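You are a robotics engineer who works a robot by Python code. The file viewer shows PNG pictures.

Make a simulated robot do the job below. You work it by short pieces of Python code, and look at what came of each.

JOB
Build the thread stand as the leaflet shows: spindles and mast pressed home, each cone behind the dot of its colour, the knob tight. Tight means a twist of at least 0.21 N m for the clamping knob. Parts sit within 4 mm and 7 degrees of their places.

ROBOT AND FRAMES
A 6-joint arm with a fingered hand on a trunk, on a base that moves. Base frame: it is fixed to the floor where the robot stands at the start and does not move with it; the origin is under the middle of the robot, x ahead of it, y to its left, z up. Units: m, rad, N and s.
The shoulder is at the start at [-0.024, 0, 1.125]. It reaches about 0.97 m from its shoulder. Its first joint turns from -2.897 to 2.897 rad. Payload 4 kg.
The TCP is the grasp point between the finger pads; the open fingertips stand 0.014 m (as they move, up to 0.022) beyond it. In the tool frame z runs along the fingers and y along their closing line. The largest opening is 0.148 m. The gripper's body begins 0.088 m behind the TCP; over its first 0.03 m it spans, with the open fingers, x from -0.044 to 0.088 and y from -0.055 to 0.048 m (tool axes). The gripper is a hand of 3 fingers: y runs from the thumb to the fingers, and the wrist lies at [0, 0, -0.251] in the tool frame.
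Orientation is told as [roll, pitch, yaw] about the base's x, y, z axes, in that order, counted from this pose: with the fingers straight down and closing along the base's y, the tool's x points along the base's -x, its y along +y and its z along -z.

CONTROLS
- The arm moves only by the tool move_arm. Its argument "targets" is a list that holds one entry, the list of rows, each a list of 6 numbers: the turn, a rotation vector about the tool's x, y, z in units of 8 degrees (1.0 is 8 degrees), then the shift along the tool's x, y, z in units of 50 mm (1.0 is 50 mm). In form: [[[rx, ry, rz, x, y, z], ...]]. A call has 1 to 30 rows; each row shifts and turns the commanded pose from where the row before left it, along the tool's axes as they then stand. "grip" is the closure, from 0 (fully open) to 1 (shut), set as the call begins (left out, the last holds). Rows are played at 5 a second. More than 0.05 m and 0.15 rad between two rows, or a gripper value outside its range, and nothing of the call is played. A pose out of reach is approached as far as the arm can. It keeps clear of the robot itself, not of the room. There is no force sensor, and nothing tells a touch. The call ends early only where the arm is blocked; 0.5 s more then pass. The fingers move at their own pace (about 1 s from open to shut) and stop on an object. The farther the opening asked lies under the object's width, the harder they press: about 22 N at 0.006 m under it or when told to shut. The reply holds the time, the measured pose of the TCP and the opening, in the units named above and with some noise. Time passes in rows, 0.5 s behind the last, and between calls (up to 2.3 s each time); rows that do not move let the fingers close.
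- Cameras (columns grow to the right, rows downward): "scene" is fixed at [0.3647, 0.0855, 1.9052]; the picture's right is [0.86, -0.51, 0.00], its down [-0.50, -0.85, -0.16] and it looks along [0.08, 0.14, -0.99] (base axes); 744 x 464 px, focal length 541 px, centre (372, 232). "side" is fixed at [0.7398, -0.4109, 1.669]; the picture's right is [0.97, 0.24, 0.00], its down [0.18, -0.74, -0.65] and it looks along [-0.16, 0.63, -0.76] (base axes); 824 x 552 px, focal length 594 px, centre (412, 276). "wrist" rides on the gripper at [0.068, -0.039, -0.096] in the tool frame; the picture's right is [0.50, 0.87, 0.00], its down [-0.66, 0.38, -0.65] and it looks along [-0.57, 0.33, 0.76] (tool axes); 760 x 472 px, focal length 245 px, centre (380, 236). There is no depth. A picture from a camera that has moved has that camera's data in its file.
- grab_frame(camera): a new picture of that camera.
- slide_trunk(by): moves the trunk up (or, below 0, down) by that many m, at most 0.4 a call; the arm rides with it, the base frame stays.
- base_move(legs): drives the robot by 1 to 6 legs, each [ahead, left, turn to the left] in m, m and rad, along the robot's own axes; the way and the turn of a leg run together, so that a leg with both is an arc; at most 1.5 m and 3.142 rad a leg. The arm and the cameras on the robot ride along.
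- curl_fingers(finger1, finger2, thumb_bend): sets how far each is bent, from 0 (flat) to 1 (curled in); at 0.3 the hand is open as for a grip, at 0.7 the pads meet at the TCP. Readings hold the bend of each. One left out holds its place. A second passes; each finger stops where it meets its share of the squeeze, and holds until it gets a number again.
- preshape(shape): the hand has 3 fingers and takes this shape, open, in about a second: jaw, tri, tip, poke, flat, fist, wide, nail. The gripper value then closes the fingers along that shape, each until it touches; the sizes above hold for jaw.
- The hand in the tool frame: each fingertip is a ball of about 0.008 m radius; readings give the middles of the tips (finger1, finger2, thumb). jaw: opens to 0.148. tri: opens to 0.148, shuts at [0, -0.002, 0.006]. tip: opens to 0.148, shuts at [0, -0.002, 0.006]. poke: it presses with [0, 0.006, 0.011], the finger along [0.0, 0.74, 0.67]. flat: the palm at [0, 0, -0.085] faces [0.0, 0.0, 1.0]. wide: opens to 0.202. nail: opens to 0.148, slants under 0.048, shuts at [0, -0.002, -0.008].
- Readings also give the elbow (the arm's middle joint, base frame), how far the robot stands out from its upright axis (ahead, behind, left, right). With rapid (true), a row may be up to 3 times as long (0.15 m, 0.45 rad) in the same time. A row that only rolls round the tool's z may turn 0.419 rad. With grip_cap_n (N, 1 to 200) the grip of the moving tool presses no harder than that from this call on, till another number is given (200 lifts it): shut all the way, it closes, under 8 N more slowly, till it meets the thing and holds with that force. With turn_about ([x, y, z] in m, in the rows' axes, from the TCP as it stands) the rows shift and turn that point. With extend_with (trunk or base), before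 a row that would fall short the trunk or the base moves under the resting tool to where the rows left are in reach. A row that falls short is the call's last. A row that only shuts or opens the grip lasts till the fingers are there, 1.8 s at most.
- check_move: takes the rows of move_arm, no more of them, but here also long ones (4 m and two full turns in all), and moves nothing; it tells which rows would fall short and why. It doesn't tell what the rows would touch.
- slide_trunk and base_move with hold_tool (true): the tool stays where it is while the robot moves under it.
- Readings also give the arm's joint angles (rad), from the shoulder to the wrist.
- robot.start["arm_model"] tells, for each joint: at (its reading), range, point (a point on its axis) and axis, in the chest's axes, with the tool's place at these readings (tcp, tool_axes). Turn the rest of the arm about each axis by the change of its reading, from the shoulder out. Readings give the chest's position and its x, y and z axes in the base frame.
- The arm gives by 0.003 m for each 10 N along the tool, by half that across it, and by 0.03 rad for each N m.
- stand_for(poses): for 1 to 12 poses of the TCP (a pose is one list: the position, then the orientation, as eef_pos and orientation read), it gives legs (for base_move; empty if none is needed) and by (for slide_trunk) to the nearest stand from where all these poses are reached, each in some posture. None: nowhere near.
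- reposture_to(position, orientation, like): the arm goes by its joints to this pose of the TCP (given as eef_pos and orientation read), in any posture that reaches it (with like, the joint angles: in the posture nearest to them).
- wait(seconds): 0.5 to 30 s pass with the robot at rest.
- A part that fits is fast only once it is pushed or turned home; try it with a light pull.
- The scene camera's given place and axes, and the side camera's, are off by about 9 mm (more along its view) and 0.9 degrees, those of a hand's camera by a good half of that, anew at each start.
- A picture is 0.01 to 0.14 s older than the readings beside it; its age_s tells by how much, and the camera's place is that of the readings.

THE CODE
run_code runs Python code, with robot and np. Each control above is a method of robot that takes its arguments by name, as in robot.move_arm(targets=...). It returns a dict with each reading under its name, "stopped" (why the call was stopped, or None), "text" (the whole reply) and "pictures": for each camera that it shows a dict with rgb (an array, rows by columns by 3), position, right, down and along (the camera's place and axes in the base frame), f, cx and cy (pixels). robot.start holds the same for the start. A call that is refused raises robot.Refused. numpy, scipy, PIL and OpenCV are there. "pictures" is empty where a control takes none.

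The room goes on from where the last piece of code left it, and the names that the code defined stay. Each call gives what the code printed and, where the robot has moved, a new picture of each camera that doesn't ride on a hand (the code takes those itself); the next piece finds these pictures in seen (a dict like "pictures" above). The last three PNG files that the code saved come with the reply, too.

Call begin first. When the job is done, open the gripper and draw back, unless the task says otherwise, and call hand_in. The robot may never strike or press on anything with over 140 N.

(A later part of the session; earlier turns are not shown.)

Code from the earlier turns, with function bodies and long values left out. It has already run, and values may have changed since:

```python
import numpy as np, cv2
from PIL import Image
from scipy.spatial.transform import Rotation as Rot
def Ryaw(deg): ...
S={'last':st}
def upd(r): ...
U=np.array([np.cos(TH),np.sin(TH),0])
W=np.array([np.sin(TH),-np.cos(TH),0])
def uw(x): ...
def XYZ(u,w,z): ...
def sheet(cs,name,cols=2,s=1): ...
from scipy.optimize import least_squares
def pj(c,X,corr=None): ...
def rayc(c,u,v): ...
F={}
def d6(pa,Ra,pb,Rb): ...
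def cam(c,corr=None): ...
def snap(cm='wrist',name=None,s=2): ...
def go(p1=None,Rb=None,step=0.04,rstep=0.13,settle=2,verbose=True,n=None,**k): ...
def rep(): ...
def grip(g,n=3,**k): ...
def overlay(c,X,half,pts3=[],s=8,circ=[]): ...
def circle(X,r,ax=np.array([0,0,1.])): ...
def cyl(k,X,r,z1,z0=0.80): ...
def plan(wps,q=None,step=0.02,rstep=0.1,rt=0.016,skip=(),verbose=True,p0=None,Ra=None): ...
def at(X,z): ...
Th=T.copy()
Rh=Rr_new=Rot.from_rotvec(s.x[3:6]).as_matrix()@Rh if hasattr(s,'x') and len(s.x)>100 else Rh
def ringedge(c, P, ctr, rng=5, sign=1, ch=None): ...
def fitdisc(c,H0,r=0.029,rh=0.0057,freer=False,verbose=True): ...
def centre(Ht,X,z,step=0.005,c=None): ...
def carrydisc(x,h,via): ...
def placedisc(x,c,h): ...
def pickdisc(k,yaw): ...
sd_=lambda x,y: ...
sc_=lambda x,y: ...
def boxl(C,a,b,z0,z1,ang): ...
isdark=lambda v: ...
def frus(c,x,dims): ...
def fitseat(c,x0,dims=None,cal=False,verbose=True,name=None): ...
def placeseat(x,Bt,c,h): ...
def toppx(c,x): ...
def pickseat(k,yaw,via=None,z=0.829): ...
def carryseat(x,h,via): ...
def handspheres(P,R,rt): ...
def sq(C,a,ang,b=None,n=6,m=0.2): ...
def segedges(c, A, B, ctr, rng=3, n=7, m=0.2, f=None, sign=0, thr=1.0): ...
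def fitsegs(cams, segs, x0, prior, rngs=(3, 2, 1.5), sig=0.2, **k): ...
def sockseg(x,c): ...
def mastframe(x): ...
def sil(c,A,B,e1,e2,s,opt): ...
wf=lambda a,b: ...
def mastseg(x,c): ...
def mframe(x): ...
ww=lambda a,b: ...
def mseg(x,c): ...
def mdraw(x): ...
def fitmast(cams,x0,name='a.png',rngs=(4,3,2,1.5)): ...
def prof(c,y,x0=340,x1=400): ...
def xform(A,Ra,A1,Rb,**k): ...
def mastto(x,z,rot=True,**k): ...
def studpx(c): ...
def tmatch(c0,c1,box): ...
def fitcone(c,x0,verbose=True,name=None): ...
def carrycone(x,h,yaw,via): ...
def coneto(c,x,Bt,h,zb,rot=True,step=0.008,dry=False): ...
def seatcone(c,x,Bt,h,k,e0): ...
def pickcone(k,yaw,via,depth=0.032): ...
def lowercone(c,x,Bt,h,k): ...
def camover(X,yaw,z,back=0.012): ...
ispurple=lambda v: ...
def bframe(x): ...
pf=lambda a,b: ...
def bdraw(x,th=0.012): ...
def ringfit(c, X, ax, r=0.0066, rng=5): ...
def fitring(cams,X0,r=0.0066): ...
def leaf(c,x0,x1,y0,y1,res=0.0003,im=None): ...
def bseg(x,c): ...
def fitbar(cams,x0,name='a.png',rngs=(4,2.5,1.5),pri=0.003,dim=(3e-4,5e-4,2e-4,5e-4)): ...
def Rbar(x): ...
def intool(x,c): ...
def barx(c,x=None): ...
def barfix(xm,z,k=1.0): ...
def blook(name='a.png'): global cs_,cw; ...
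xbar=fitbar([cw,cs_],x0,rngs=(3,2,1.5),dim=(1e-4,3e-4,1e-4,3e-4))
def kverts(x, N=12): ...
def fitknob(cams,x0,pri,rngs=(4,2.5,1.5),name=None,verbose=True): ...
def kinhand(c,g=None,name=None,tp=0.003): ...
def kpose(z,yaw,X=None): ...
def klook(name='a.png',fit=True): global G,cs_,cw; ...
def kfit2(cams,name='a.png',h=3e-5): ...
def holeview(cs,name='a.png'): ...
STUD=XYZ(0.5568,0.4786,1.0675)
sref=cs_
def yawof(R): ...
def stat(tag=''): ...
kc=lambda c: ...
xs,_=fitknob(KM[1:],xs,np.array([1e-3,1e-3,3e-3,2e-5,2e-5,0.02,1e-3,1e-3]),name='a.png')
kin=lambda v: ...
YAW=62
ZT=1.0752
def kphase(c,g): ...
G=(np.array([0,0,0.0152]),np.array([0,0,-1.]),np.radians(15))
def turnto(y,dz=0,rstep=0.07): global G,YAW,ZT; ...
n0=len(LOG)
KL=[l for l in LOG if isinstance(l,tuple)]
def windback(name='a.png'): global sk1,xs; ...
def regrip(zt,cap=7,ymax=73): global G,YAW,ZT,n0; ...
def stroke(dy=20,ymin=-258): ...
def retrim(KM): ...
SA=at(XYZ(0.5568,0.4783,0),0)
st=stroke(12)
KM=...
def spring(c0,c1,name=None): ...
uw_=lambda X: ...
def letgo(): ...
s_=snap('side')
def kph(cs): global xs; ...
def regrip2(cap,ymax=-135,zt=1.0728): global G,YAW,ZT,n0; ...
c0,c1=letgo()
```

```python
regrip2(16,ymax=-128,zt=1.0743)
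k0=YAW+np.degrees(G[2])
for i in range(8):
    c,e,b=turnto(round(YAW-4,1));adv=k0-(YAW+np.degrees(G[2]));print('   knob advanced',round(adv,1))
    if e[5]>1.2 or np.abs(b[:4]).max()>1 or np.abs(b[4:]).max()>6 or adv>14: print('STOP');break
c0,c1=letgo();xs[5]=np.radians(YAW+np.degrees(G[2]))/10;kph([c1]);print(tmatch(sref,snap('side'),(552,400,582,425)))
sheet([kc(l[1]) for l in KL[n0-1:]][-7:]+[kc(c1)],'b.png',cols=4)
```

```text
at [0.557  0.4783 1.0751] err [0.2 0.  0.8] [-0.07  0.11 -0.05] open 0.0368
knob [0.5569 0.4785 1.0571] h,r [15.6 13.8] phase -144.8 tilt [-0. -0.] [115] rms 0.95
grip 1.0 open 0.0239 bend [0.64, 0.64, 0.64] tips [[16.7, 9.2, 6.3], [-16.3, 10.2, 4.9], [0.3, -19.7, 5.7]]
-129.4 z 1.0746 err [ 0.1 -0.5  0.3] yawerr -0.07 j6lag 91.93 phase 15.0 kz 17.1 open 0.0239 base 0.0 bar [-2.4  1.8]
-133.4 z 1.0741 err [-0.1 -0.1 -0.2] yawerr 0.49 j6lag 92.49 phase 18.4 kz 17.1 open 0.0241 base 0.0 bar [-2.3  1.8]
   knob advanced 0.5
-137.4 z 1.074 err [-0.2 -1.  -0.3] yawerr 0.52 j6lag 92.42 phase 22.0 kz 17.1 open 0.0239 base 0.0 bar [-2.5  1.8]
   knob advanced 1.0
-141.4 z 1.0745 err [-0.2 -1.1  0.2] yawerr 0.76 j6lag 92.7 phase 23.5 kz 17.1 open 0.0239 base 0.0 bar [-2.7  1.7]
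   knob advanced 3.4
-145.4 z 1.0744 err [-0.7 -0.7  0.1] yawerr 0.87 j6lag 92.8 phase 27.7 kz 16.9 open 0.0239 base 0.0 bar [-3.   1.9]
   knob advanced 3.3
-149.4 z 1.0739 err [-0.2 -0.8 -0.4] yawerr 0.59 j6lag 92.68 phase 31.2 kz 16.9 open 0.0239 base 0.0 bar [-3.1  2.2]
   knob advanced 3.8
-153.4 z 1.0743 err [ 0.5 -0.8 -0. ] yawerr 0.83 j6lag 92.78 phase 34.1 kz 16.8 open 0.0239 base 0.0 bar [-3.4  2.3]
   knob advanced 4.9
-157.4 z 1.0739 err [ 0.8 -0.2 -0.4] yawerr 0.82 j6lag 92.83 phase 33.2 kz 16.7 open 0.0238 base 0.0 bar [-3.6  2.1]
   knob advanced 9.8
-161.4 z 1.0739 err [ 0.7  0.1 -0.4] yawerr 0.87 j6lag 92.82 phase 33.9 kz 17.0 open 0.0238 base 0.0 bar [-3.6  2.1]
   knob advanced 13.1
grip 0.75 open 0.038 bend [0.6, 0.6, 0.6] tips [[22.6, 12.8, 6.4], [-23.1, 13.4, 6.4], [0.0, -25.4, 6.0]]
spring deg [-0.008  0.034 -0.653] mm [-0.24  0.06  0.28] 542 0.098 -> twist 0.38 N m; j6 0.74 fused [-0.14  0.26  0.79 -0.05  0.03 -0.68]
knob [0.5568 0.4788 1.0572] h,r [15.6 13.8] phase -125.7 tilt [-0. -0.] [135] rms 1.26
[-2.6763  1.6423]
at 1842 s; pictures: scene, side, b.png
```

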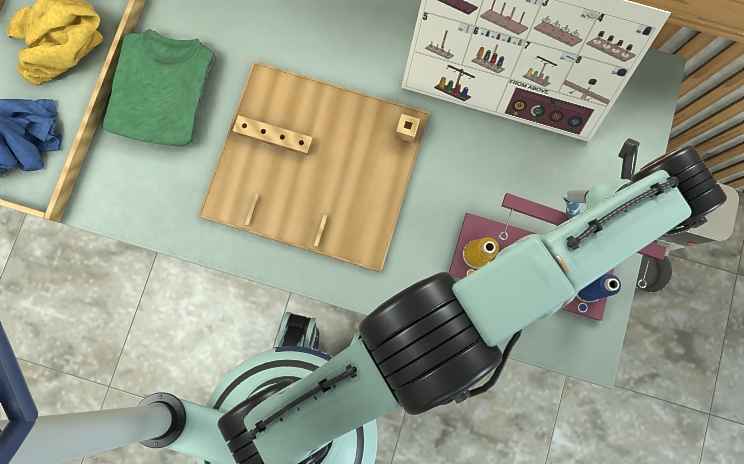

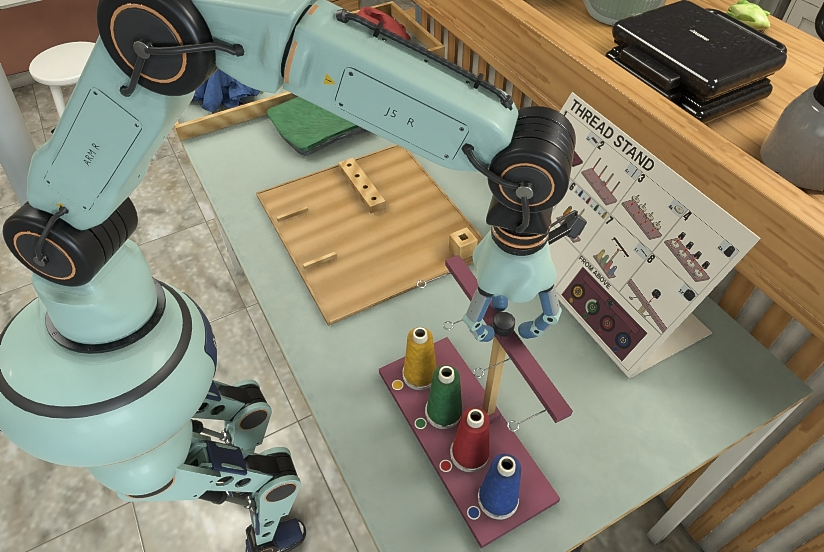

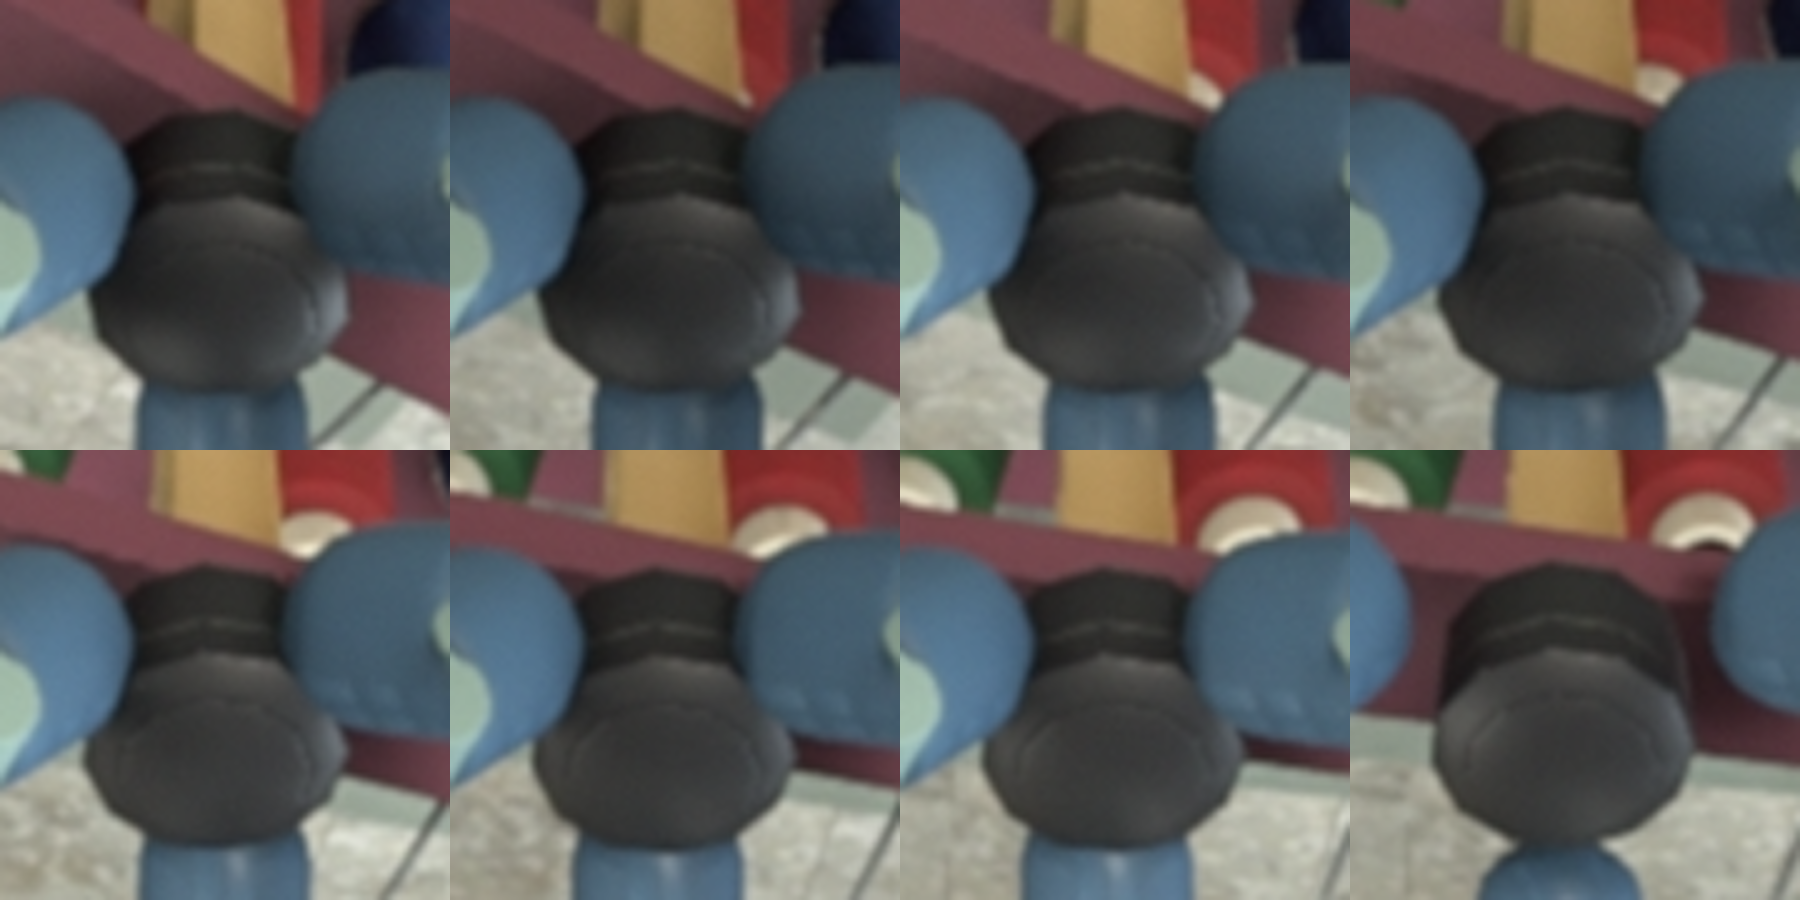

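```python
grip(0.6,n=4,grip_cap_n=200)
go(at(SA,1.095),step=0.005);go(at(SA,1.13),step=0.012)
cyl('knob',STUD,0.015,1.074,1.057)
FV=[]
for y in(-130,-48,60):
    go(at(SA,1.13),Ryaw(y),rstep=0.14,verbose=False);FV.append(snap())
go(at(SA,1.13),Ryaw(-48),rstep=0.14,verbose=False);cs_=snap('side')
x0=xbar.copy();x0[:3]=(0.5568,0.4784,1.057);x0[3]+=0.0025;x0[6:]=(0.0215,0.270,0.0103,0.0105)
xf=fitbar([FV[1],cs_,FV[0],FV[2]],x0,rngs=(5,3,2,1.5),dim=(1e-4,3e-4,1e-5,3e-4),name='a.png')
xm_=fitmast([cs_,FV[0],FV[2]],np.r_[0.5569,0.4782,F['S'][2],0,0,0.00137,0.0137],name='b.png')
kph(FV+[cs_])
```

```text
grip 0.6 open 0.0593 bend [0.54, 0.54, 0.54] tips [[31.4, 18.9, 5.8], [-32.0, 18.9, 5.5], [-0.4, -36.5, 6.1]]
at [0.5573 0.4781 1.0954] err [ 0.5 -0.2  0.4] [-0.2   0.12  0.22] open 0.0597
at [0.5561 0.4779 1.1302] err [-0.7 -0.4  0.2] [-0.17  0.11  0.27] open 0.0597
bar [0.5569 0.4784 1.0561] turn 2.47 tilt [0.26 0.02] dim [ 21.69 269.56  10.3   10.77] in tool [-0.1 -0.1 73.6] sd [0.01 0.09 0.04 0.02 0.26 0.05] [47, 89, 72, 91] 1.17
foot [0.5568 0.4789 0.834 ] off [-0.18  0.71] tilt [0.07 0.06] turn 1.64 side 14.35 sd [0.24 0.23 0.69 0.22 0.21 0.3  0.04] [82, 80, 61] 1.36
knob [0.5571 0.4786 1.0569] h,r [15.6  13.78] phase -126.1 tilt [0. 0.] [121, 121, 130, 69] rms 1.7
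at 1857 s; pictures: scene, side, a.png, b.png
```

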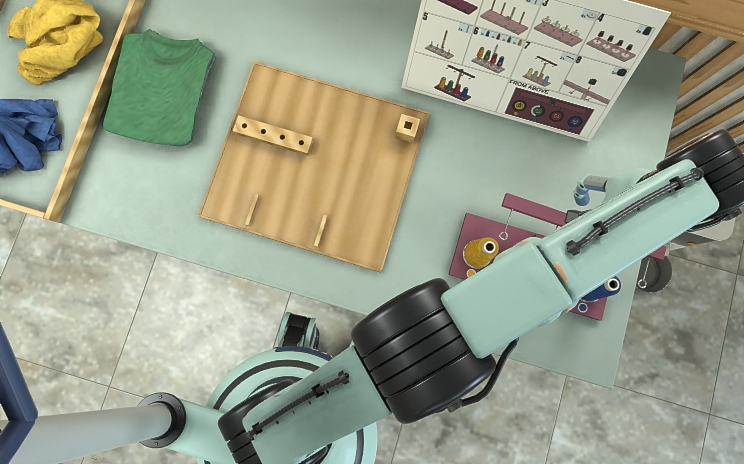

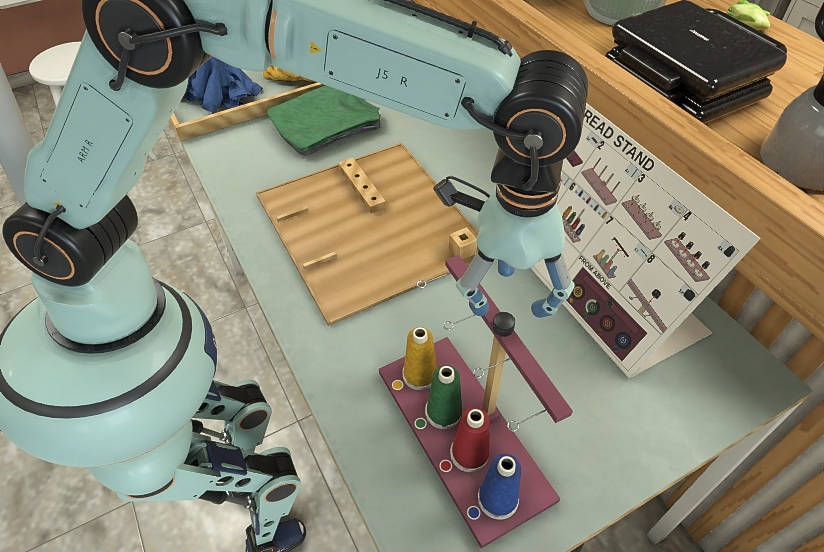

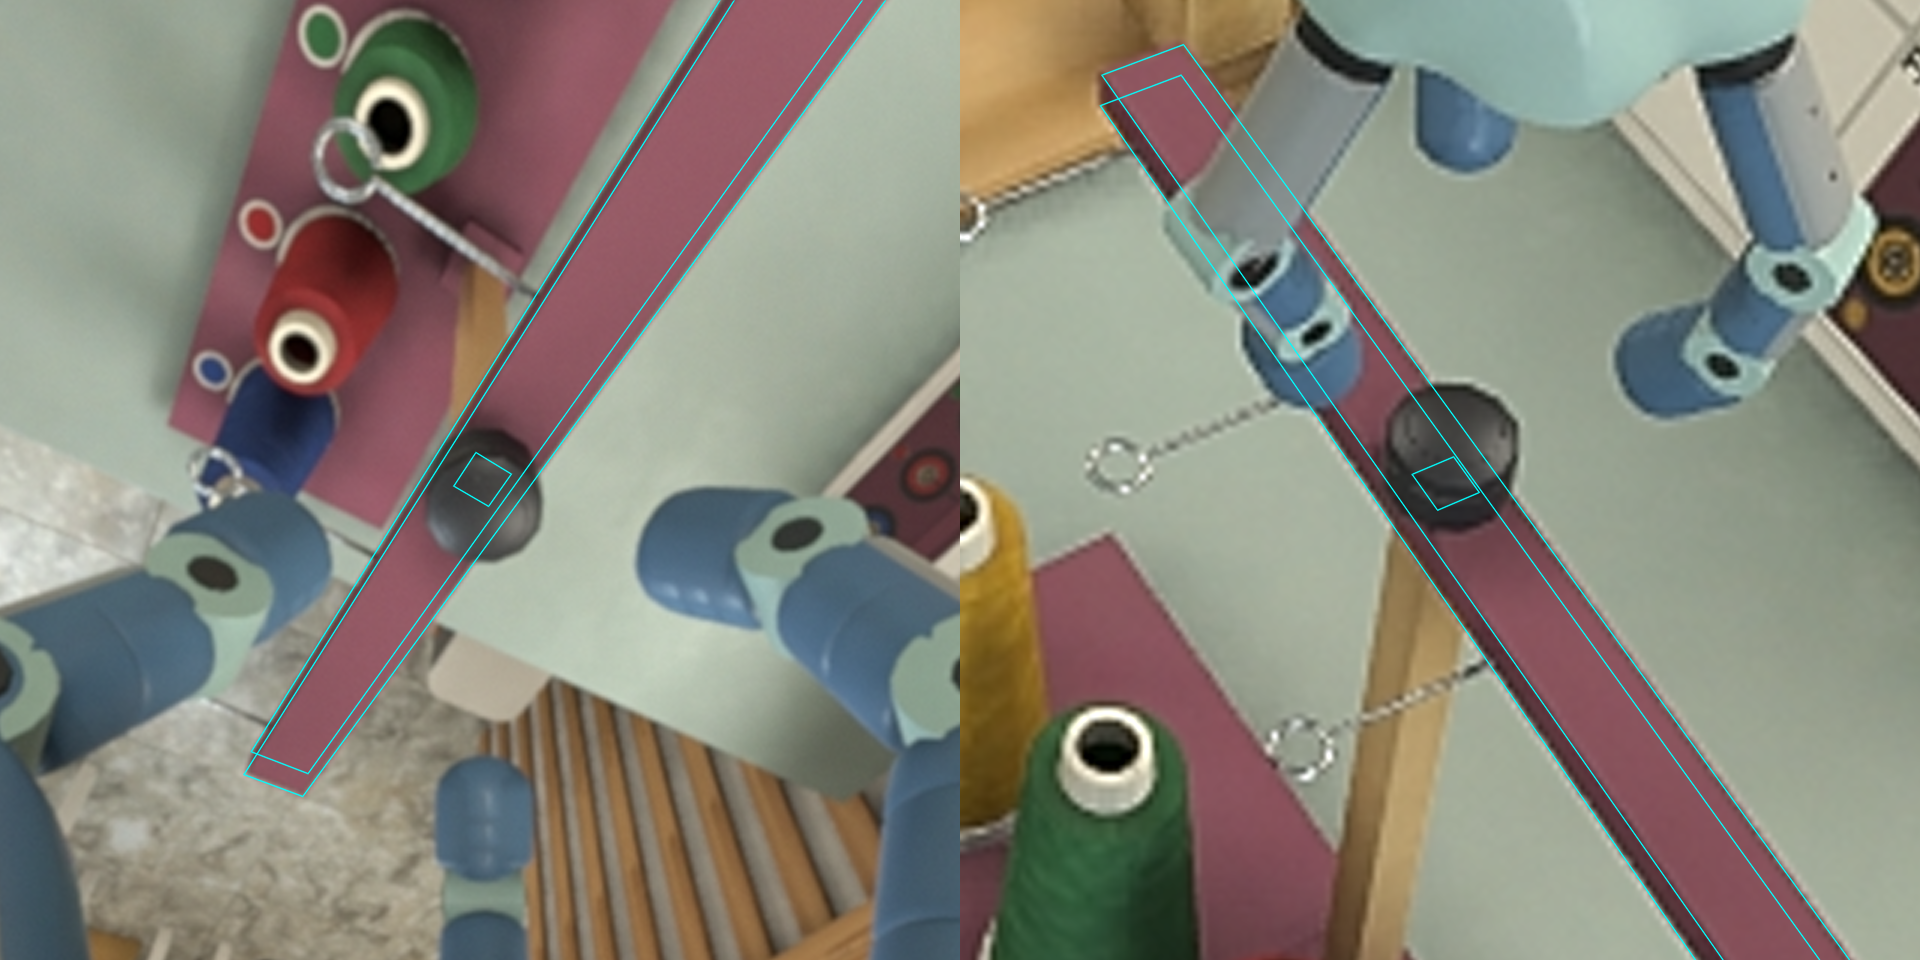

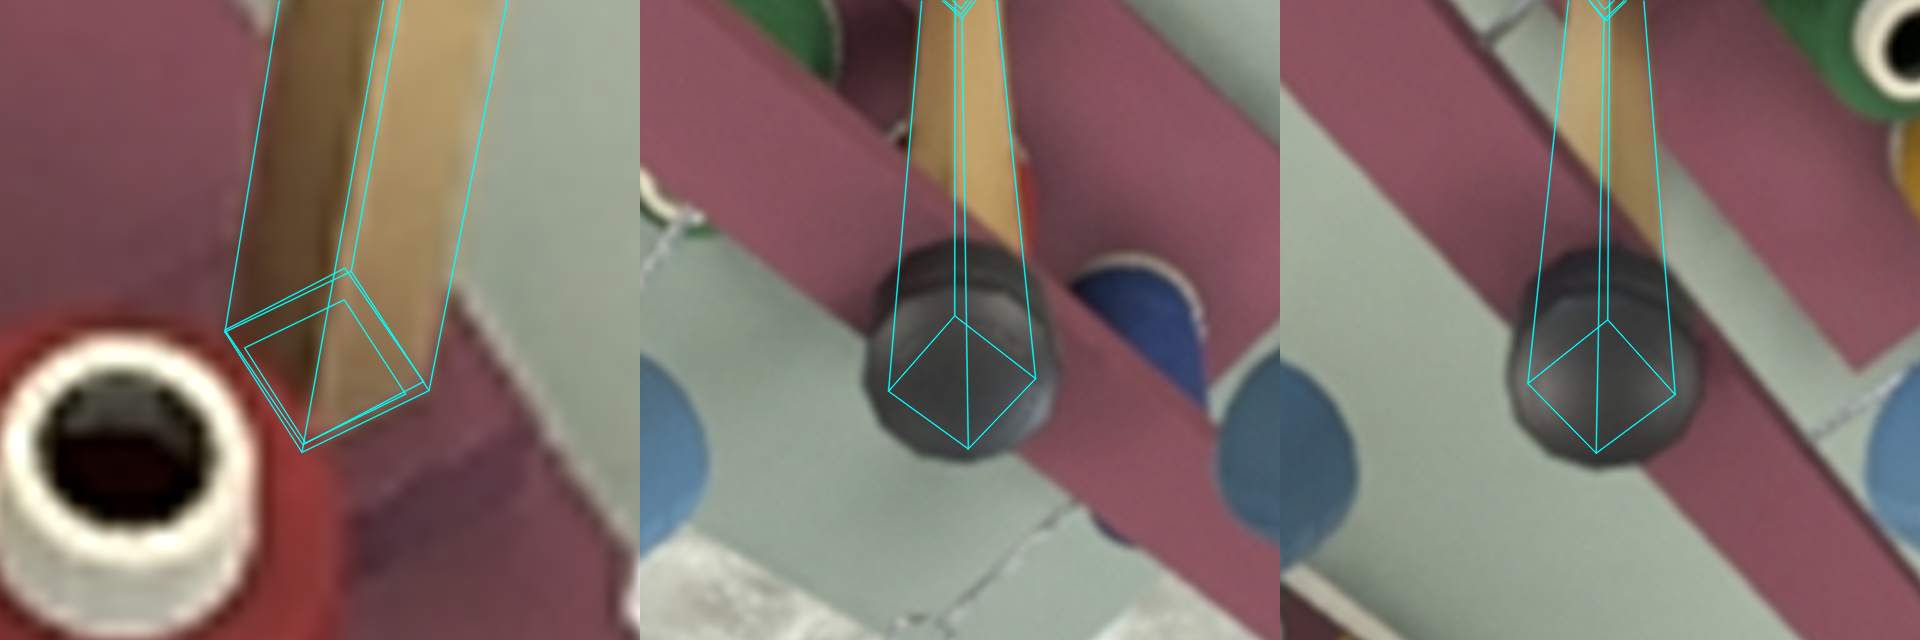

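```python
wps=[(XYZ(0.56,0.478,1.15),Ryaw(-48)),(XYZ(0.56,0.10,1.15),Ryaw(-48)),(XYZ(0.55,0.0,1.08),Ryaw(-48))]
plan(wps,rt=0.04)
for w_ in wps: go(*w_,step=0.025,verbose=False)
grip(0.0,n=5);upd(robot.wait(seconds=8));rep()
cs_=snap('side');cc=snap('scene')
print('side px since before the knob: dots',np.round(tmatch(sref,cs_,(388,375,408,395)),2),np.round(tmatch(sref,cs_,(464,502,484,522)),2),'cones',[np.round(tmatch(sref,cs_,(x-12,y-12,x+12,y+12)),2) for x,y in((420,333),(446,372),(475,416),(506,464))])
kph([cs_,cc])
mod=[circle(at(F[f'h{i}'],0.938),0.0085) for i in range(4)]
sheet([overlay(cs_,XYZ(0.52,0.478,0.94),150,[],s=3),overlay(cc,XYZ(0.52,0.478,0.94),112,[],s=4)[:900,:900] if False else cv2.resize(overlay(cc,XYZ(0.53,0.478,0.97),125,[],s=4),(900,900))],'a.png',cols=2)
st0=robot.start['pictures']
sheet([st0['scene']['rgb'],cc['rgb']],'b.png',cols=2)
```

```text
[0.56  0.478 1.15 ] q [ 0.76  0.46  1.19  0.09  1.4  -0.76] ikerr 0.0 dq 0.03 [(('f2', 'knob'), 57), (('f1', 'knob'), 58), (('f0', 'knob'), 58)]
[0.56 0.1  1.15] q [-0.01  0.03  1.77 -0.    1.21  0.02] ikerr 0.0 dq 0.07 [(('f1', 'knob'), 63), (('f2', 'knob'), 68), (('f1', 'mast'), 71)]
[0.55 0.   1.08] q [-0.25  0.1   1.89 -0.04  1.02  0.28] ikerr 0.0 dq 0.04 [(('f1', 'bar0'), 223), (('f1', 'bar1'), 239), (('f0', 'rack13'), 243)]
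grip 0.0 open 0.1478 bend [0.3, 0.3, 0.3] tips [[70.8, 41.2, 5.8], [-70.8, 41.2, 6.1], [-0.1, -82.9, 6.8]]
at [0.5487 0.0002 1.0812] err [-1.3  0.2  1.2] [0.15 0.14 0.18] open 0.1478
side px since before the knob: dots [ 0.   -0.01] [ 0. -0.] cones [array([0.  , 0.01]), array([0.02, 0.  ]), array([ 0.01, -0.01]), array([ 0.01, -0.01])]
knob [0.5569 0.4782 1.0576] h,r [15.6  13.82] phase -124.6 tilt [0. 0.] [69, 55] rms 1.37
at 1872 s; pictures: scene, side, a.png, b.png
```

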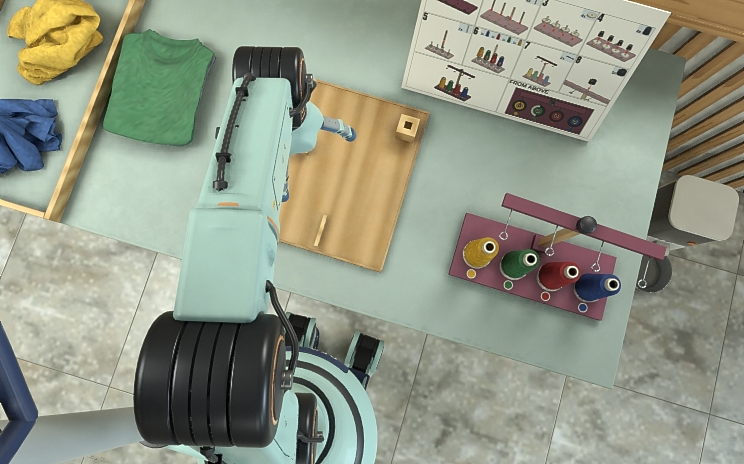

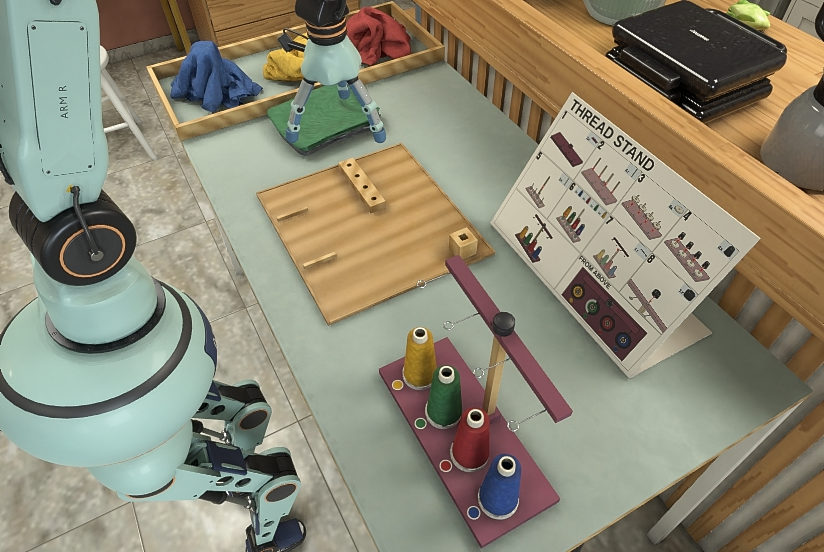

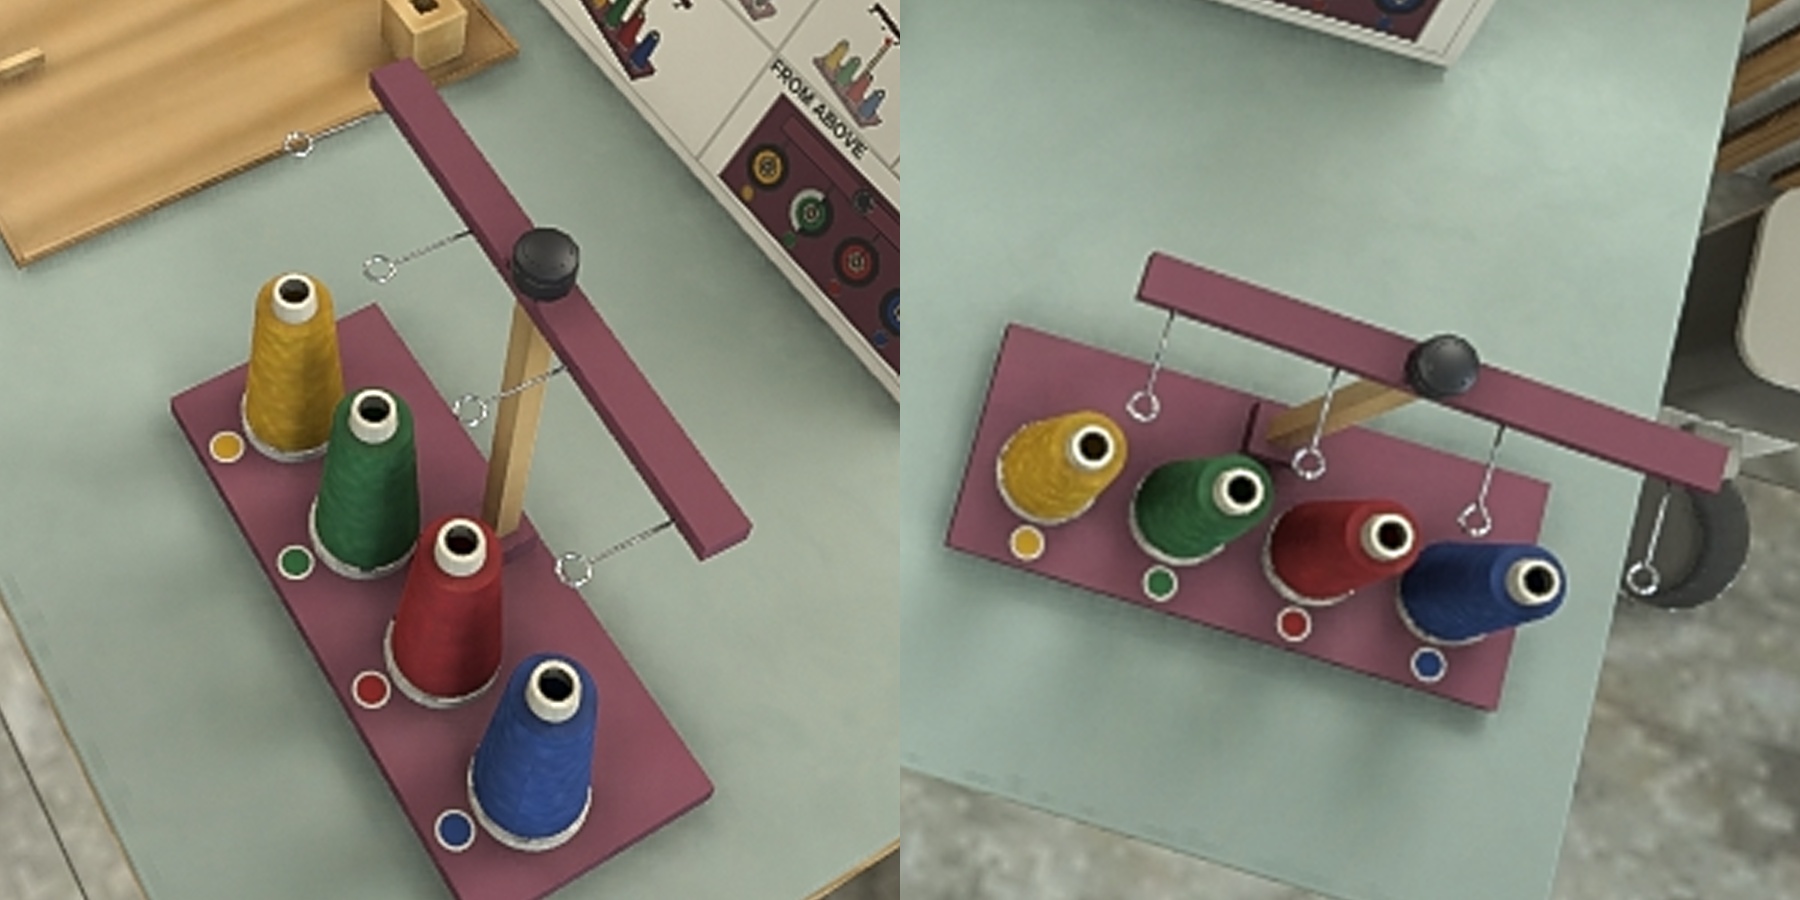

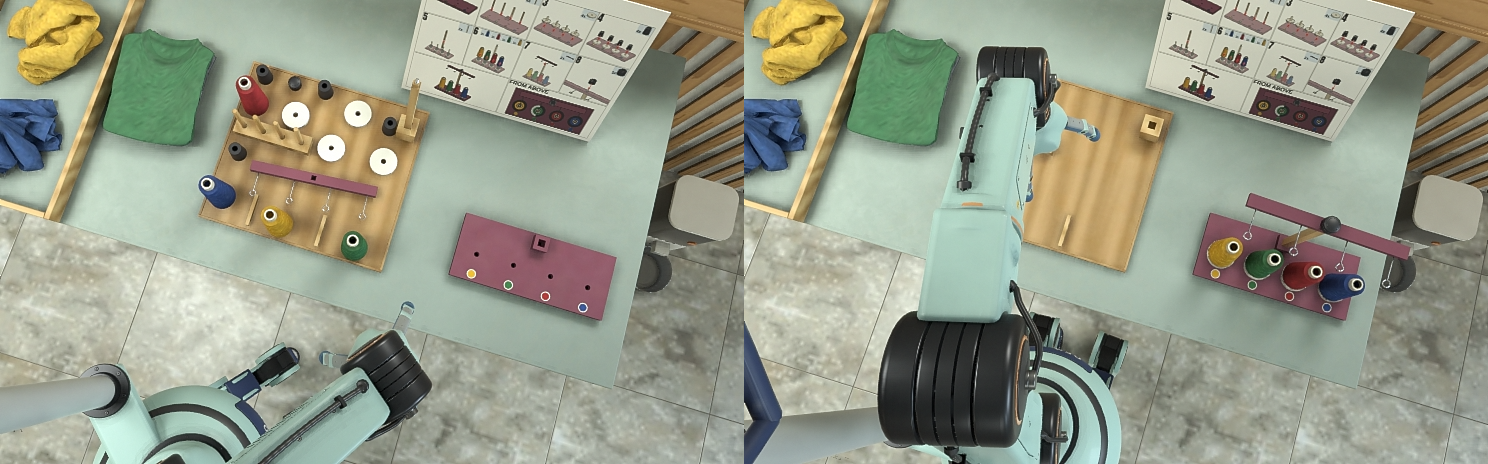

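Request:
hand_in()

```text
Handed in.
```

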